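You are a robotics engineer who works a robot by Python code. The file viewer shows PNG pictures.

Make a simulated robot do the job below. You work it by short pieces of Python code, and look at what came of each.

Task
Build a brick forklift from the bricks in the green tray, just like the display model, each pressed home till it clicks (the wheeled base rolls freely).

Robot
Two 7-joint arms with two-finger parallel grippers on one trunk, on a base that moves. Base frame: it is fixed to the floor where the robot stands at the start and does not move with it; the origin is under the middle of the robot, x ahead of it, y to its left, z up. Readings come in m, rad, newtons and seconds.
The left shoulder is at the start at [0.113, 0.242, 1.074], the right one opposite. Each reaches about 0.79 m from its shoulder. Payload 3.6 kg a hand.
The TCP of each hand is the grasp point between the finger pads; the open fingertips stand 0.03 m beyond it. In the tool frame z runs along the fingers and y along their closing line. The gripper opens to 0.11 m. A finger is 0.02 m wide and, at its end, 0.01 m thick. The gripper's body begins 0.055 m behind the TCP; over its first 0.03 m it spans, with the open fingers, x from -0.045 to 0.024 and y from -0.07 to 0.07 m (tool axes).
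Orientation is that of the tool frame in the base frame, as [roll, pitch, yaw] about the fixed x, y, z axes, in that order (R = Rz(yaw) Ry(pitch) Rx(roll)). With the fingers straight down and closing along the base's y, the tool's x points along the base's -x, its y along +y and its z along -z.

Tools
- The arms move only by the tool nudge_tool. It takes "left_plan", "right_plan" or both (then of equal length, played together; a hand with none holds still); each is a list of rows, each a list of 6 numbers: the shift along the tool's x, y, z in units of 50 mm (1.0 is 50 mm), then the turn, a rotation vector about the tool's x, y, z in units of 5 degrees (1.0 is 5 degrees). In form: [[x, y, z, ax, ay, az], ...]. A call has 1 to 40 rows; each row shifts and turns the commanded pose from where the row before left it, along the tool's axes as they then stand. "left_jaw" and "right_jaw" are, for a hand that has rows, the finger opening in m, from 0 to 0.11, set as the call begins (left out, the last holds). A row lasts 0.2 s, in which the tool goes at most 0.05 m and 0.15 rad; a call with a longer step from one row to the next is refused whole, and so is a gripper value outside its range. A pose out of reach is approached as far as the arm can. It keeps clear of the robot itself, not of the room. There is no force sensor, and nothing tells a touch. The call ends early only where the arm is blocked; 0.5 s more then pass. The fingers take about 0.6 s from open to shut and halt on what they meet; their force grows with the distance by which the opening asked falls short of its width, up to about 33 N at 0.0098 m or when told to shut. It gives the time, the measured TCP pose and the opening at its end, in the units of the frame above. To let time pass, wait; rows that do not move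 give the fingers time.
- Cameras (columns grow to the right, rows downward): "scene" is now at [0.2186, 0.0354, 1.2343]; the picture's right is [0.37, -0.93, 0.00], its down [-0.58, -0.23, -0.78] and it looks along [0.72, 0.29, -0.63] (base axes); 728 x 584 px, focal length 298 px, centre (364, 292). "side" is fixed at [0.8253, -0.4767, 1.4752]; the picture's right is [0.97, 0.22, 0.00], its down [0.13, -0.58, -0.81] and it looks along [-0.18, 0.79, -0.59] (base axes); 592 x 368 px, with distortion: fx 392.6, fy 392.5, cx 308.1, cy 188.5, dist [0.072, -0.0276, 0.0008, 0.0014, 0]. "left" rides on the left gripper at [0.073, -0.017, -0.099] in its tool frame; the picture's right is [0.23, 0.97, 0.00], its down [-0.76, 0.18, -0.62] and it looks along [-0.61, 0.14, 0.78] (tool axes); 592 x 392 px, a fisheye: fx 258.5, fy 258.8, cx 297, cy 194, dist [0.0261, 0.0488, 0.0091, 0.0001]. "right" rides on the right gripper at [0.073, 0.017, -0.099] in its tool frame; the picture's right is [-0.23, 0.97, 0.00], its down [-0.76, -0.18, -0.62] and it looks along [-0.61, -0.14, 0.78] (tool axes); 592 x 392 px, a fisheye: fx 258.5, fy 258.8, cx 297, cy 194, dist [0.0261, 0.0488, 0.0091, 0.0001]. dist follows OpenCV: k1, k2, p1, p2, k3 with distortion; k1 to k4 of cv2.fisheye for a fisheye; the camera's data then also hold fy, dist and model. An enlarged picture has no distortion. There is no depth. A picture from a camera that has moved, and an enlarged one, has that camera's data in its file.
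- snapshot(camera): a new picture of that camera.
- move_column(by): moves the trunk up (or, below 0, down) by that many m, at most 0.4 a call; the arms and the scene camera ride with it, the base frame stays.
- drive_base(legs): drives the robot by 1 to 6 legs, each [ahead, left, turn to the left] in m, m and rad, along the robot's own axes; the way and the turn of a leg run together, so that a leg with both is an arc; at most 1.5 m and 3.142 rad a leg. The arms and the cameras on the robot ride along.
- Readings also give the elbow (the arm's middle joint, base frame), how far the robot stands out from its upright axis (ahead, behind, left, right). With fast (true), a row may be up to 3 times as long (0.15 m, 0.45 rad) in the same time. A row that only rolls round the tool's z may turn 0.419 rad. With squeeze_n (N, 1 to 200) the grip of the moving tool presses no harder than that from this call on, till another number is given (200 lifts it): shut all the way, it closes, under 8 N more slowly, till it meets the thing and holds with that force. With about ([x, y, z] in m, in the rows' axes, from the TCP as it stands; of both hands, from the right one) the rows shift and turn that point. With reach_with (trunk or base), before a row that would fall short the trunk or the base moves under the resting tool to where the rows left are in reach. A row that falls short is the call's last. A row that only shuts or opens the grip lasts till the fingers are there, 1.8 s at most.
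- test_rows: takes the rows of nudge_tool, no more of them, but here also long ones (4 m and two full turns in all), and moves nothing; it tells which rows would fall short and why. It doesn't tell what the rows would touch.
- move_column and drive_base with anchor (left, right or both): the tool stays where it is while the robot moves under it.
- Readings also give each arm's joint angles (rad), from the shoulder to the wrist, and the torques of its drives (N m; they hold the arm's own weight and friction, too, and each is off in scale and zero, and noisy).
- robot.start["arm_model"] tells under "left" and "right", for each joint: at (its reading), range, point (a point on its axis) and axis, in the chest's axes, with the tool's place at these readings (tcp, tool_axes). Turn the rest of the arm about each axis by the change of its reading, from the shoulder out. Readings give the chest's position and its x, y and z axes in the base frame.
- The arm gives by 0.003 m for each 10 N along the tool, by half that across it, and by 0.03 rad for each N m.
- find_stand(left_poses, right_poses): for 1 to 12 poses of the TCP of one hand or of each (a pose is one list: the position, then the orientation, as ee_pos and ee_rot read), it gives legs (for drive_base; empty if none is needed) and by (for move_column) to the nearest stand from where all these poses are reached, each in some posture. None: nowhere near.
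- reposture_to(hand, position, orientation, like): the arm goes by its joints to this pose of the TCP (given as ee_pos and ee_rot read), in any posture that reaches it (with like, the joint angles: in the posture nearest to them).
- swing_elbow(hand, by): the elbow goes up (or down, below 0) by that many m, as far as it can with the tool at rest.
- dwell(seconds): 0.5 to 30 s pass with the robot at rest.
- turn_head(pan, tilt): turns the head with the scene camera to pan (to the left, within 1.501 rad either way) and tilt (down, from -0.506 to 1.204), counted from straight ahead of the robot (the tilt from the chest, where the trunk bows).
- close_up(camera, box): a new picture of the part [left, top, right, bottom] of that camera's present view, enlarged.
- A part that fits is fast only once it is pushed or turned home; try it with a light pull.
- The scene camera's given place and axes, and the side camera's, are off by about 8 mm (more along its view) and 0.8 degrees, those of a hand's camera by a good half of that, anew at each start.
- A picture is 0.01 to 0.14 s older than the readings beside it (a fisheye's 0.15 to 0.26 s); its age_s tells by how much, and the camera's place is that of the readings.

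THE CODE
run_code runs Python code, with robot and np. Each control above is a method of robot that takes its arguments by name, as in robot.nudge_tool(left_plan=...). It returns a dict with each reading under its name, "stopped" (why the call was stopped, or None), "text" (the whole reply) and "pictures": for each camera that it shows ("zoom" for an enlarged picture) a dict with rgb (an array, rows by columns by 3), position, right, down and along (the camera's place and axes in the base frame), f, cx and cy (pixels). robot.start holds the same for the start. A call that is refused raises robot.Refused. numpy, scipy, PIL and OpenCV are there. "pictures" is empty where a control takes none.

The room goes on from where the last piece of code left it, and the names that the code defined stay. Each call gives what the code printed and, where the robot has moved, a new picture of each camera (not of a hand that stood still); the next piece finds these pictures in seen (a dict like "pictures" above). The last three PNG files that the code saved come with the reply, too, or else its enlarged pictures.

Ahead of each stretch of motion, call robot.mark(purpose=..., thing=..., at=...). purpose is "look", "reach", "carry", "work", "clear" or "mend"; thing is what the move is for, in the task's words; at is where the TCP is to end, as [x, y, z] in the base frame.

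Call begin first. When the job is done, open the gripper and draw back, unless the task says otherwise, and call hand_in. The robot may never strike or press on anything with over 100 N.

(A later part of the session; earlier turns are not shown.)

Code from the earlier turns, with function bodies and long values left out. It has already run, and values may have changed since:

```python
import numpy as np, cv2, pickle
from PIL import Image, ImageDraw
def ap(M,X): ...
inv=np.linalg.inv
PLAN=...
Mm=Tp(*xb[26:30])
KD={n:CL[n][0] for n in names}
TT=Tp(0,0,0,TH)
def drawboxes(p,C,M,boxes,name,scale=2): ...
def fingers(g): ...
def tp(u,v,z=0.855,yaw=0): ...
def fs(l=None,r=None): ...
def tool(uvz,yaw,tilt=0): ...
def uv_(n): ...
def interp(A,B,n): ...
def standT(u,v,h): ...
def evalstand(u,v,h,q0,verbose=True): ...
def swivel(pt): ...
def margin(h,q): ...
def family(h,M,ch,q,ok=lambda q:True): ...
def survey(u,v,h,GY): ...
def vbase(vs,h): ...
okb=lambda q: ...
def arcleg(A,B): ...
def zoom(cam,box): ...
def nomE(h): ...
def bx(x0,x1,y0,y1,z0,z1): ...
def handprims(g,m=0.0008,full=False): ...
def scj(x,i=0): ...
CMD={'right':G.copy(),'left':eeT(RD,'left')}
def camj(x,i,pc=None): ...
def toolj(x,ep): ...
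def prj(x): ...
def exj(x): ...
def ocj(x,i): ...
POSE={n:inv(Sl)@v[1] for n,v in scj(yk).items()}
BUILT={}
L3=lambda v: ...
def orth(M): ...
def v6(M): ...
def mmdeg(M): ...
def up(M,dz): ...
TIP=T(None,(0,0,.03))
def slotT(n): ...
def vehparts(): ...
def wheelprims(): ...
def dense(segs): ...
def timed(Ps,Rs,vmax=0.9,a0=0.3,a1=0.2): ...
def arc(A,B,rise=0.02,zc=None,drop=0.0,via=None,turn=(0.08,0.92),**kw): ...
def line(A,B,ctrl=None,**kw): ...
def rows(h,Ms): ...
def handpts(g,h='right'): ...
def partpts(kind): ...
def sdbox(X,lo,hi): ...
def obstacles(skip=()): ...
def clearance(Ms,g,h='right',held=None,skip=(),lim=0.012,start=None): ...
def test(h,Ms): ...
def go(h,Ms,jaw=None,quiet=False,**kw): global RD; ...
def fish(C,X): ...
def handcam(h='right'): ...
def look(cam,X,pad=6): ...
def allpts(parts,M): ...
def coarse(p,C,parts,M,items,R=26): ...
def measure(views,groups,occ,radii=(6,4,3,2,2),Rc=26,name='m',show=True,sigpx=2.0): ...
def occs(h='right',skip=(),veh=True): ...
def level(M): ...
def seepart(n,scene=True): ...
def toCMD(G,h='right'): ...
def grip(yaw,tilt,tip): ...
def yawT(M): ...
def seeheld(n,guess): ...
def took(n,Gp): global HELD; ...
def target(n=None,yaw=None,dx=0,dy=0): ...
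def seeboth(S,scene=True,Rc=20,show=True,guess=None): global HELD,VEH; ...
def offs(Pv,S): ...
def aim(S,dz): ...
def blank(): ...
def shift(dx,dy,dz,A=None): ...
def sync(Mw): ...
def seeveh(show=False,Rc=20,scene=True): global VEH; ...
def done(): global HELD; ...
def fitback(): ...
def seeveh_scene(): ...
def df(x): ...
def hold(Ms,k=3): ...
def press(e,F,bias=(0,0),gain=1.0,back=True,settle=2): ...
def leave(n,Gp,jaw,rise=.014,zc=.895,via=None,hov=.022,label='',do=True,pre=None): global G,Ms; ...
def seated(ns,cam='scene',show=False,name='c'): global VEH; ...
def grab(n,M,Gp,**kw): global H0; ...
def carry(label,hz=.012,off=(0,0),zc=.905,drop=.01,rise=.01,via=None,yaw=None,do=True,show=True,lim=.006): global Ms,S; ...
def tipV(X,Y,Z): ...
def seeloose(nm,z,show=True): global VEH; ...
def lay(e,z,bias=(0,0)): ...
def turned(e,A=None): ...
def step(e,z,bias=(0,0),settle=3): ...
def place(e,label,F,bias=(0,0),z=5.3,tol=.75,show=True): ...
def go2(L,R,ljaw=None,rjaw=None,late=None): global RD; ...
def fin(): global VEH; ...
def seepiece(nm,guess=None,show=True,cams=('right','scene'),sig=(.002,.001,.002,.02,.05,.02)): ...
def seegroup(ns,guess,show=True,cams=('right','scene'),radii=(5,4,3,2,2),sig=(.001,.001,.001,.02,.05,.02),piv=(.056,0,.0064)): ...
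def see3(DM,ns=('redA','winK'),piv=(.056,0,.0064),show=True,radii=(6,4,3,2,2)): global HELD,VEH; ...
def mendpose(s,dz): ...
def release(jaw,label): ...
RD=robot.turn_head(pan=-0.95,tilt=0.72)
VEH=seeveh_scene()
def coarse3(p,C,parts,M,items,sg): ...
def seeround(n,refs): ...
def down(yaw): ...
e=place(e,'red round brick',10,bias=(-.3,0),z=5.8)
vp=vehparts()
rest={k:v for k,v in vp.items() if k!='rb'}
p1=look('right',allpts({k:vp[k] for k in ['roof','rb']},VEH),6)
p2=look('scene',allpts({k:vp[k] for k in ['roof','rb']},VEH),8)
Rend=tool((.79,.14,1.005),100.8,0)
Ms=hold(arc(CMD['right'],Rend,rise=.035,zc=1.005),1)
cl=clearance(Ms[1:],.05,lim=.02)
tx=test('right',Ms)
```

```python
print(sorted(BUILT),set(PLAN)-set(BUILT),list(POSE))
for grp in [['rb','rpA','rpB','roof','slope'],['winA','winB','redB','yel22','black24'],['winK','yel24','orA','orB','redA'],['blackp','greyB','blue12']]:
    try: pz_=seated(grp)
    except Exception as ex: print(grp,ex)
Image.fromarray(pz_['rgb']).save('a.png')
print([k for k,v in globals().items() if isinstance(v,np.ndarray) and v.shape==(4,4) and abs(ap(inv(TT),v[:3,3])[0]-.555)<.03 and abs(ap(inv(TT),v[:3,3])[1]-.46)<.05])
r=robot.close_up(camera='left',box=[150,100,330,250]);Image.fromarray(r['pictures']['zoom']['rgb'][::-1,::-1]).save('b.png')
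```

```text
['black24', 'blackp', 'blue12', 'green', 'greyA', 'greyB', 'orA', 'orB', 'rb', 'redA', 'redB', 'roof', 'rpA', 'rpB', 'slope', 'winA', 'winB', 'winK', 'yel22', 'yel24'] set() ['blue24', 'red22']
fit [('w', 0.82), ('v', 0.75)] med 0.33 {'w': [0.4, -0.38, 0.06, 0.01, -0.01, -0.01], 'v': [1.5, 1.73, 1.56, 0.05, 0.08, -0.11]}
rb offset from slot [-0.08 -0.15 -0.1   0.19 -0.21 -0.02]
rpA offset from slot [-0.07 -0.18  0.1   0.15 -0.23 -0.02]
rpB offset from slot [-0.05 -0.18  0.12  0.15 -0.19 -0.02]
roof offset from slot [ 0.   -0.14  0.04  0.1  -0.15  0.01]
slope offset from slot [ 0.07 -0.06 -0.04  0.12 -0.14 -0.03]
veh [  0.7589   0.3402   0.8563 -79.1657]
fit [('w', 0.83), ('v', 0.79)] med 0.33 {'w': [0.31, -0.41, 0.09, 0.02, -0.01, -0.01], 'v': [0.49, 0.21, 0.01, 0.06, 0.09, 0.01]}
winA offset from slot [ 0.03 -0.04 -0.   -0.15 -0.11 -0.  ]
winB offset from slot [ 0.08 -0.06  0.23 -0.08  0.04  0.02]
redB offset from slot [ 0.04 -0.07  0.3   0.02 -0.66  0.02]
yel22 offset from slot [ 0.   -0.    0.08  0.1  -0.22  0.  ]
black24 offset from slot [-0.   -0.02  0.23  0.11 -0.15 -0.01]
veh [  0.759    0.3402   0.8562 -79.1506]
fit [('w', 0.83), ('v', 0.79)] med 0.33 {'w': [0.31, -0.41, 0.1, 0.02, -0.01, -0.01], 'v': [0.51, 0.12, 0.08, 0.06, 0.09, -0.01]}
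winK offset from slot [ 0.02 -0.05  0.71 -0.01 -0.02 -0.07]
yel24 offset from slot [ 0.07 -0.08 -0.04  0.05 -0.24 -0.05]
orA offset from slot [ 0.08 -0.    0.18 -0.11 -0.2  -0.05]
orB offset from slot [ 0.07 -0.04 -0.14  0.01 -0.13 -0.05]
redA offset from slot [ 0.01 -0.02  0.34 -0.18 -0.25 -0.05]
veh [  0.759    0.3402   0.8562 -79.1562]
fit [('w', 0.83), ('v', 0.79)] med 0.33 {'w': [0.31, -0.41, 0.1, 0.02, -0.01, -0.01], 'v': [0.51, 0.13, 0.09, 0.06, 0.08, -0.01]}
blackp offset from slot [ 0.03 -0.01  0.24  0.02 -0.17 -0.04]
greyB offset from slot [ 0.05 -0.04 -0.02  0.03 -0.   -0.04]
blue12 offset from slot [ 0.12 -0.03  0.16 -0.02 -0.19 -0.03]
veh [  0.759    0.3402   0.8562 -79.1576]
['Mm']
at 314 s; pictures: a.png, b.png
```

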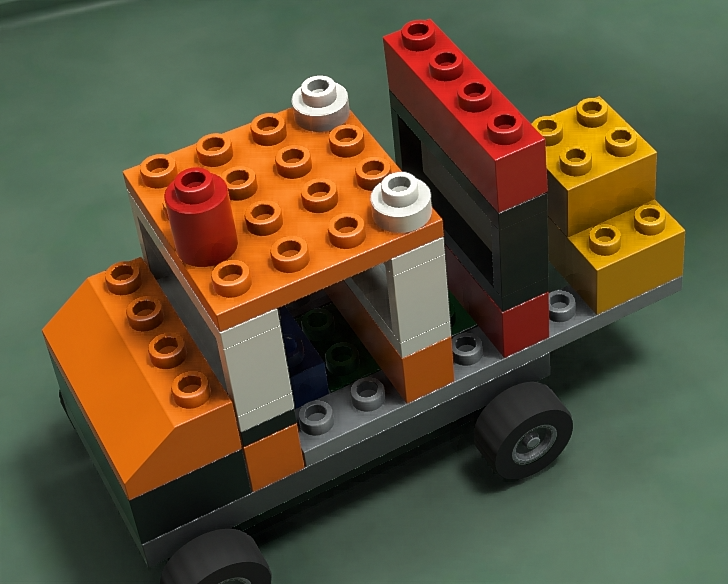

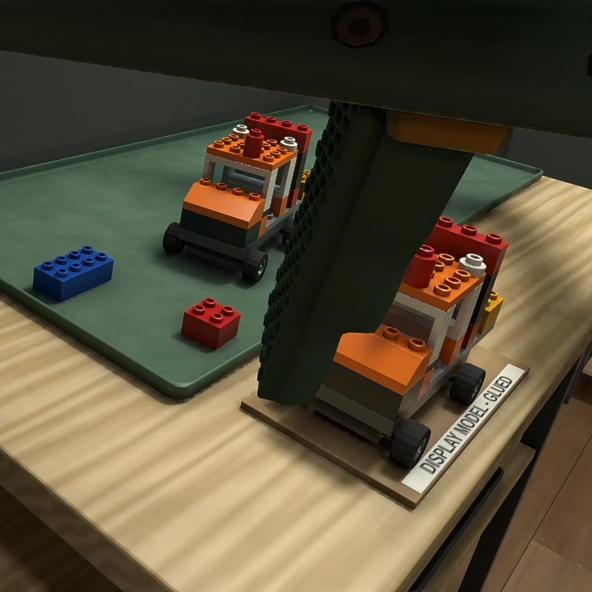

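```python
vp=vehparts()
pm=look('scene',allpts({k:vp[k] for k in ['redA','winK','redB']},VEH),3)
g_=lambda a,g=.6:(255*(a/255.)**g).astype(np.uint8)
Image.fromarray(g_(pm['rgb'])).save('a.png')
# the same outline on the display model
pd_=look('scene',allpts(vp,Mm),3)
o=measure([pd_],{'v':(vp,Mm,[.004,.004,.004,.01,.01,.02])},[],show=True,name='b');Vm=o['v']
import io,contextlib
for grp in [['redB'],['winK','redA'],['rb','rpA','rpB','slope','yel22']]:
    rest={k:v for k,v in vp.items() if k not in grp}
    g={'v':(rest,Vm,[.001]*3+[.004]*3)};g.update({k:({k:(KD[k],np.eye(4))},Vm@BUILT[k],[.0002,.0002,.002,.01,.01,.002]) for k in grp})
    with contextlib.redirect_stdout(io.StringIO()): o=measure([pd_],g,[],Rc=0,show=False)
    for k in grp: print('display',k,end=' ');offs(inv(o['v'])@o[k],BUILT[k])
pr=look('right',allpts({k:vp[k] for k in ['redA','winK','redB','yel24','yel22']},VEH),6)
Image.fromarray(g_(pr['rgb'],.7)).save('c.png')
```

```text
fit [('v', 0.7)] med 0.25 {'v': [-0.9, -6.37, 3.21, -0.01, 0.04, 0.3]}
display redB offset from slot [ 0.03  0.01  0.01 -0.04 -0.22 -0.02]
display winK offset from slot [-0.03  0.01  0.39  0.04  0.31  0.01]
display redA offset from slot [ 0.05  0.03  0.39 -0.03 -0.16  0.01]
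display rb offset from slot [-0.    0.01 -0.02  0.14  0.19  0.01]
display rpA offset from slot [ 0.01  0.02 -0.15  0.03 -0.01  0.01]
display rpB offset from slot [-0.01  0.01 -0.11  0.04  0.01  0.01]
display slope offset from slot [-0.03 -0.01 -0.07  0.04 -0.06  0.  ]
display yel22 offset from slot [ 0.02  0.05 -0.05  0.02 -0.11  0.  ]
at 314 s; pictures: a.png, b.png, c.png
```

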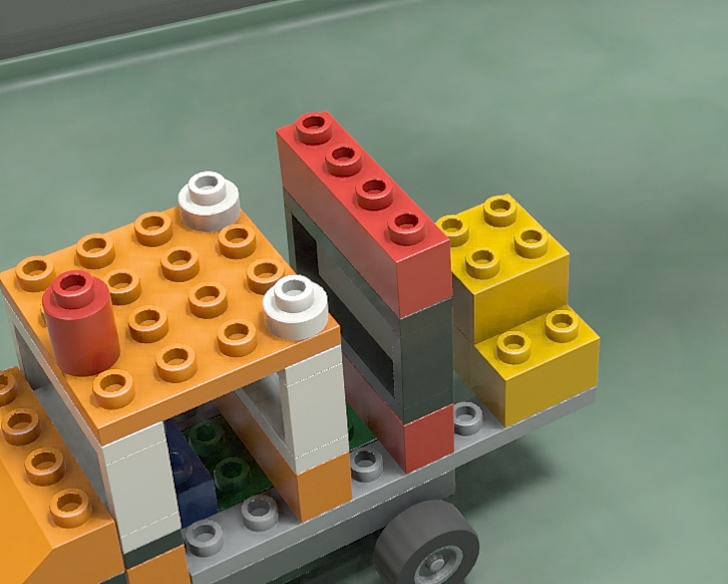

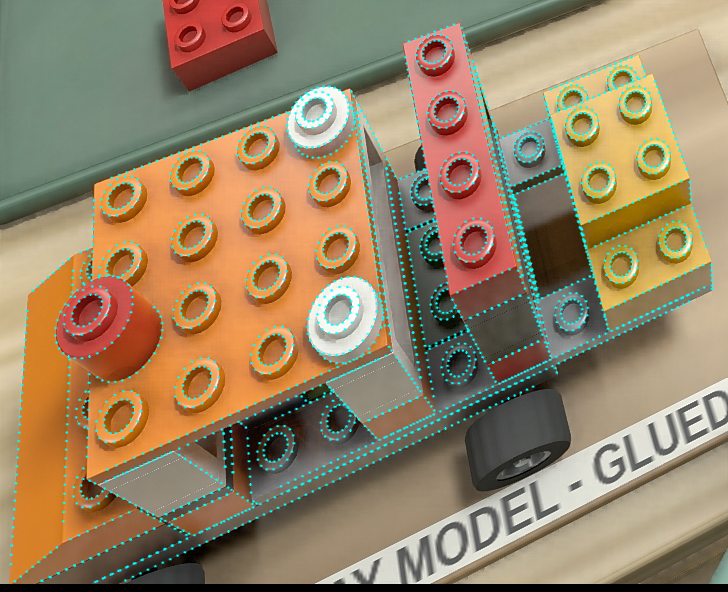

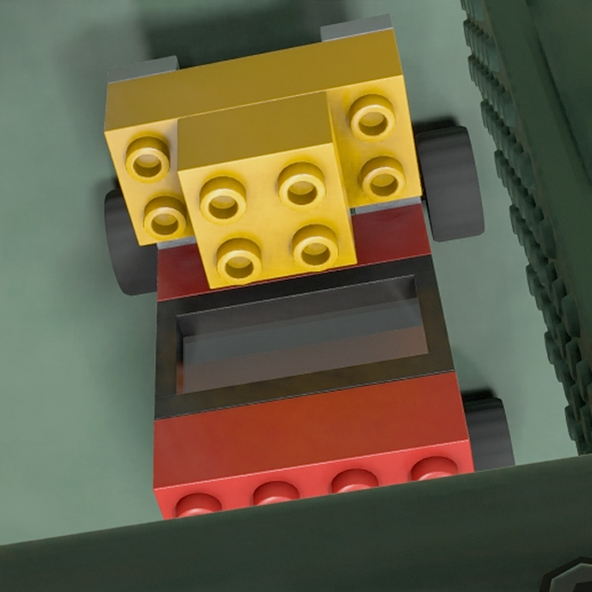

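```python
ps=look('scene',allpts(vp,VEH),3)
rest={k:v for k,v in vp.items() if k not in ['redB','winK','redA']}
o=measure([ps],{'v':(rest,VEH,[.003]*3+[.004]*3)},occs(veh=False),show=False);Vs=o['v']
mast={k:vp[k] for k in ['redB']}
o=measure([ps],{'v':(rest,Vs,[.0005]*3+[.003]*3),'m':(mast,Vs,[.001,.0002,.002,.0005,.0005,.0005])},occs(veh=False),Rc=0,show=False)
print('scene',mmdeg(inv(o['v'])@o['m']))
o=measure([pr],{'v':(rest,VEH,[.004]*3+[.004]*3)},occs(veh=False),show=False);Vr=o['v']
o=measure([pr],{'v':(rest,Vr,[.0005]*3+[.003]*3),'m':(mast,Vr,[.0002,.0002,.002,.0005,.0005,.0005])},occs(veh=False),Rc=0,show=True)
print('hand',mmdeg(inv(o['v'])@o['m']))
```

```text
fit [('v', 0.75)] med 0.32 {'v': [0.51, -0.05, 0.07, 0.02, 0.12, -0.01]}
fit [] med 0.33 {'v': [-0.0, -0.0, 0.0, 0.0, 0.0, 0.0], 'm': [-0.16, 0.0, 0.19, 0.0, -0.0, -0.0]}
scene [-0.16  0.    0.19 -0.   -0.   -0.  ]
fit [('v', 0.56)] med 0.34 {'v': [1.75, 0.58, -1.95, -0.08, -0.21, -0.09]}
fit [] med 0.32 {'v': [0.06, 0.03, -0.08, -0.01, -0.06, -0.02], 'm': [-0.0, 0.0, 0.37, -0.0, -0.0, -0.0]}
hand [-0.06 -0.02  0.45  0.01  0.06  0.02]
at 314 s; pictures: m.png
```

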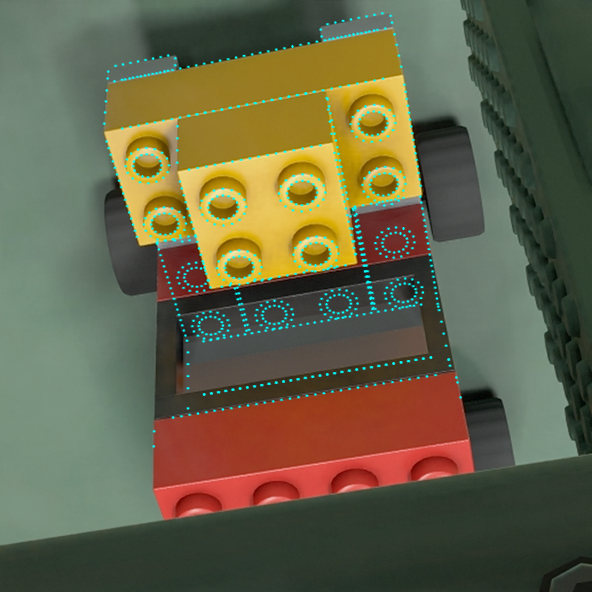

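Request:
hand_in()

```text
Handed in.
```

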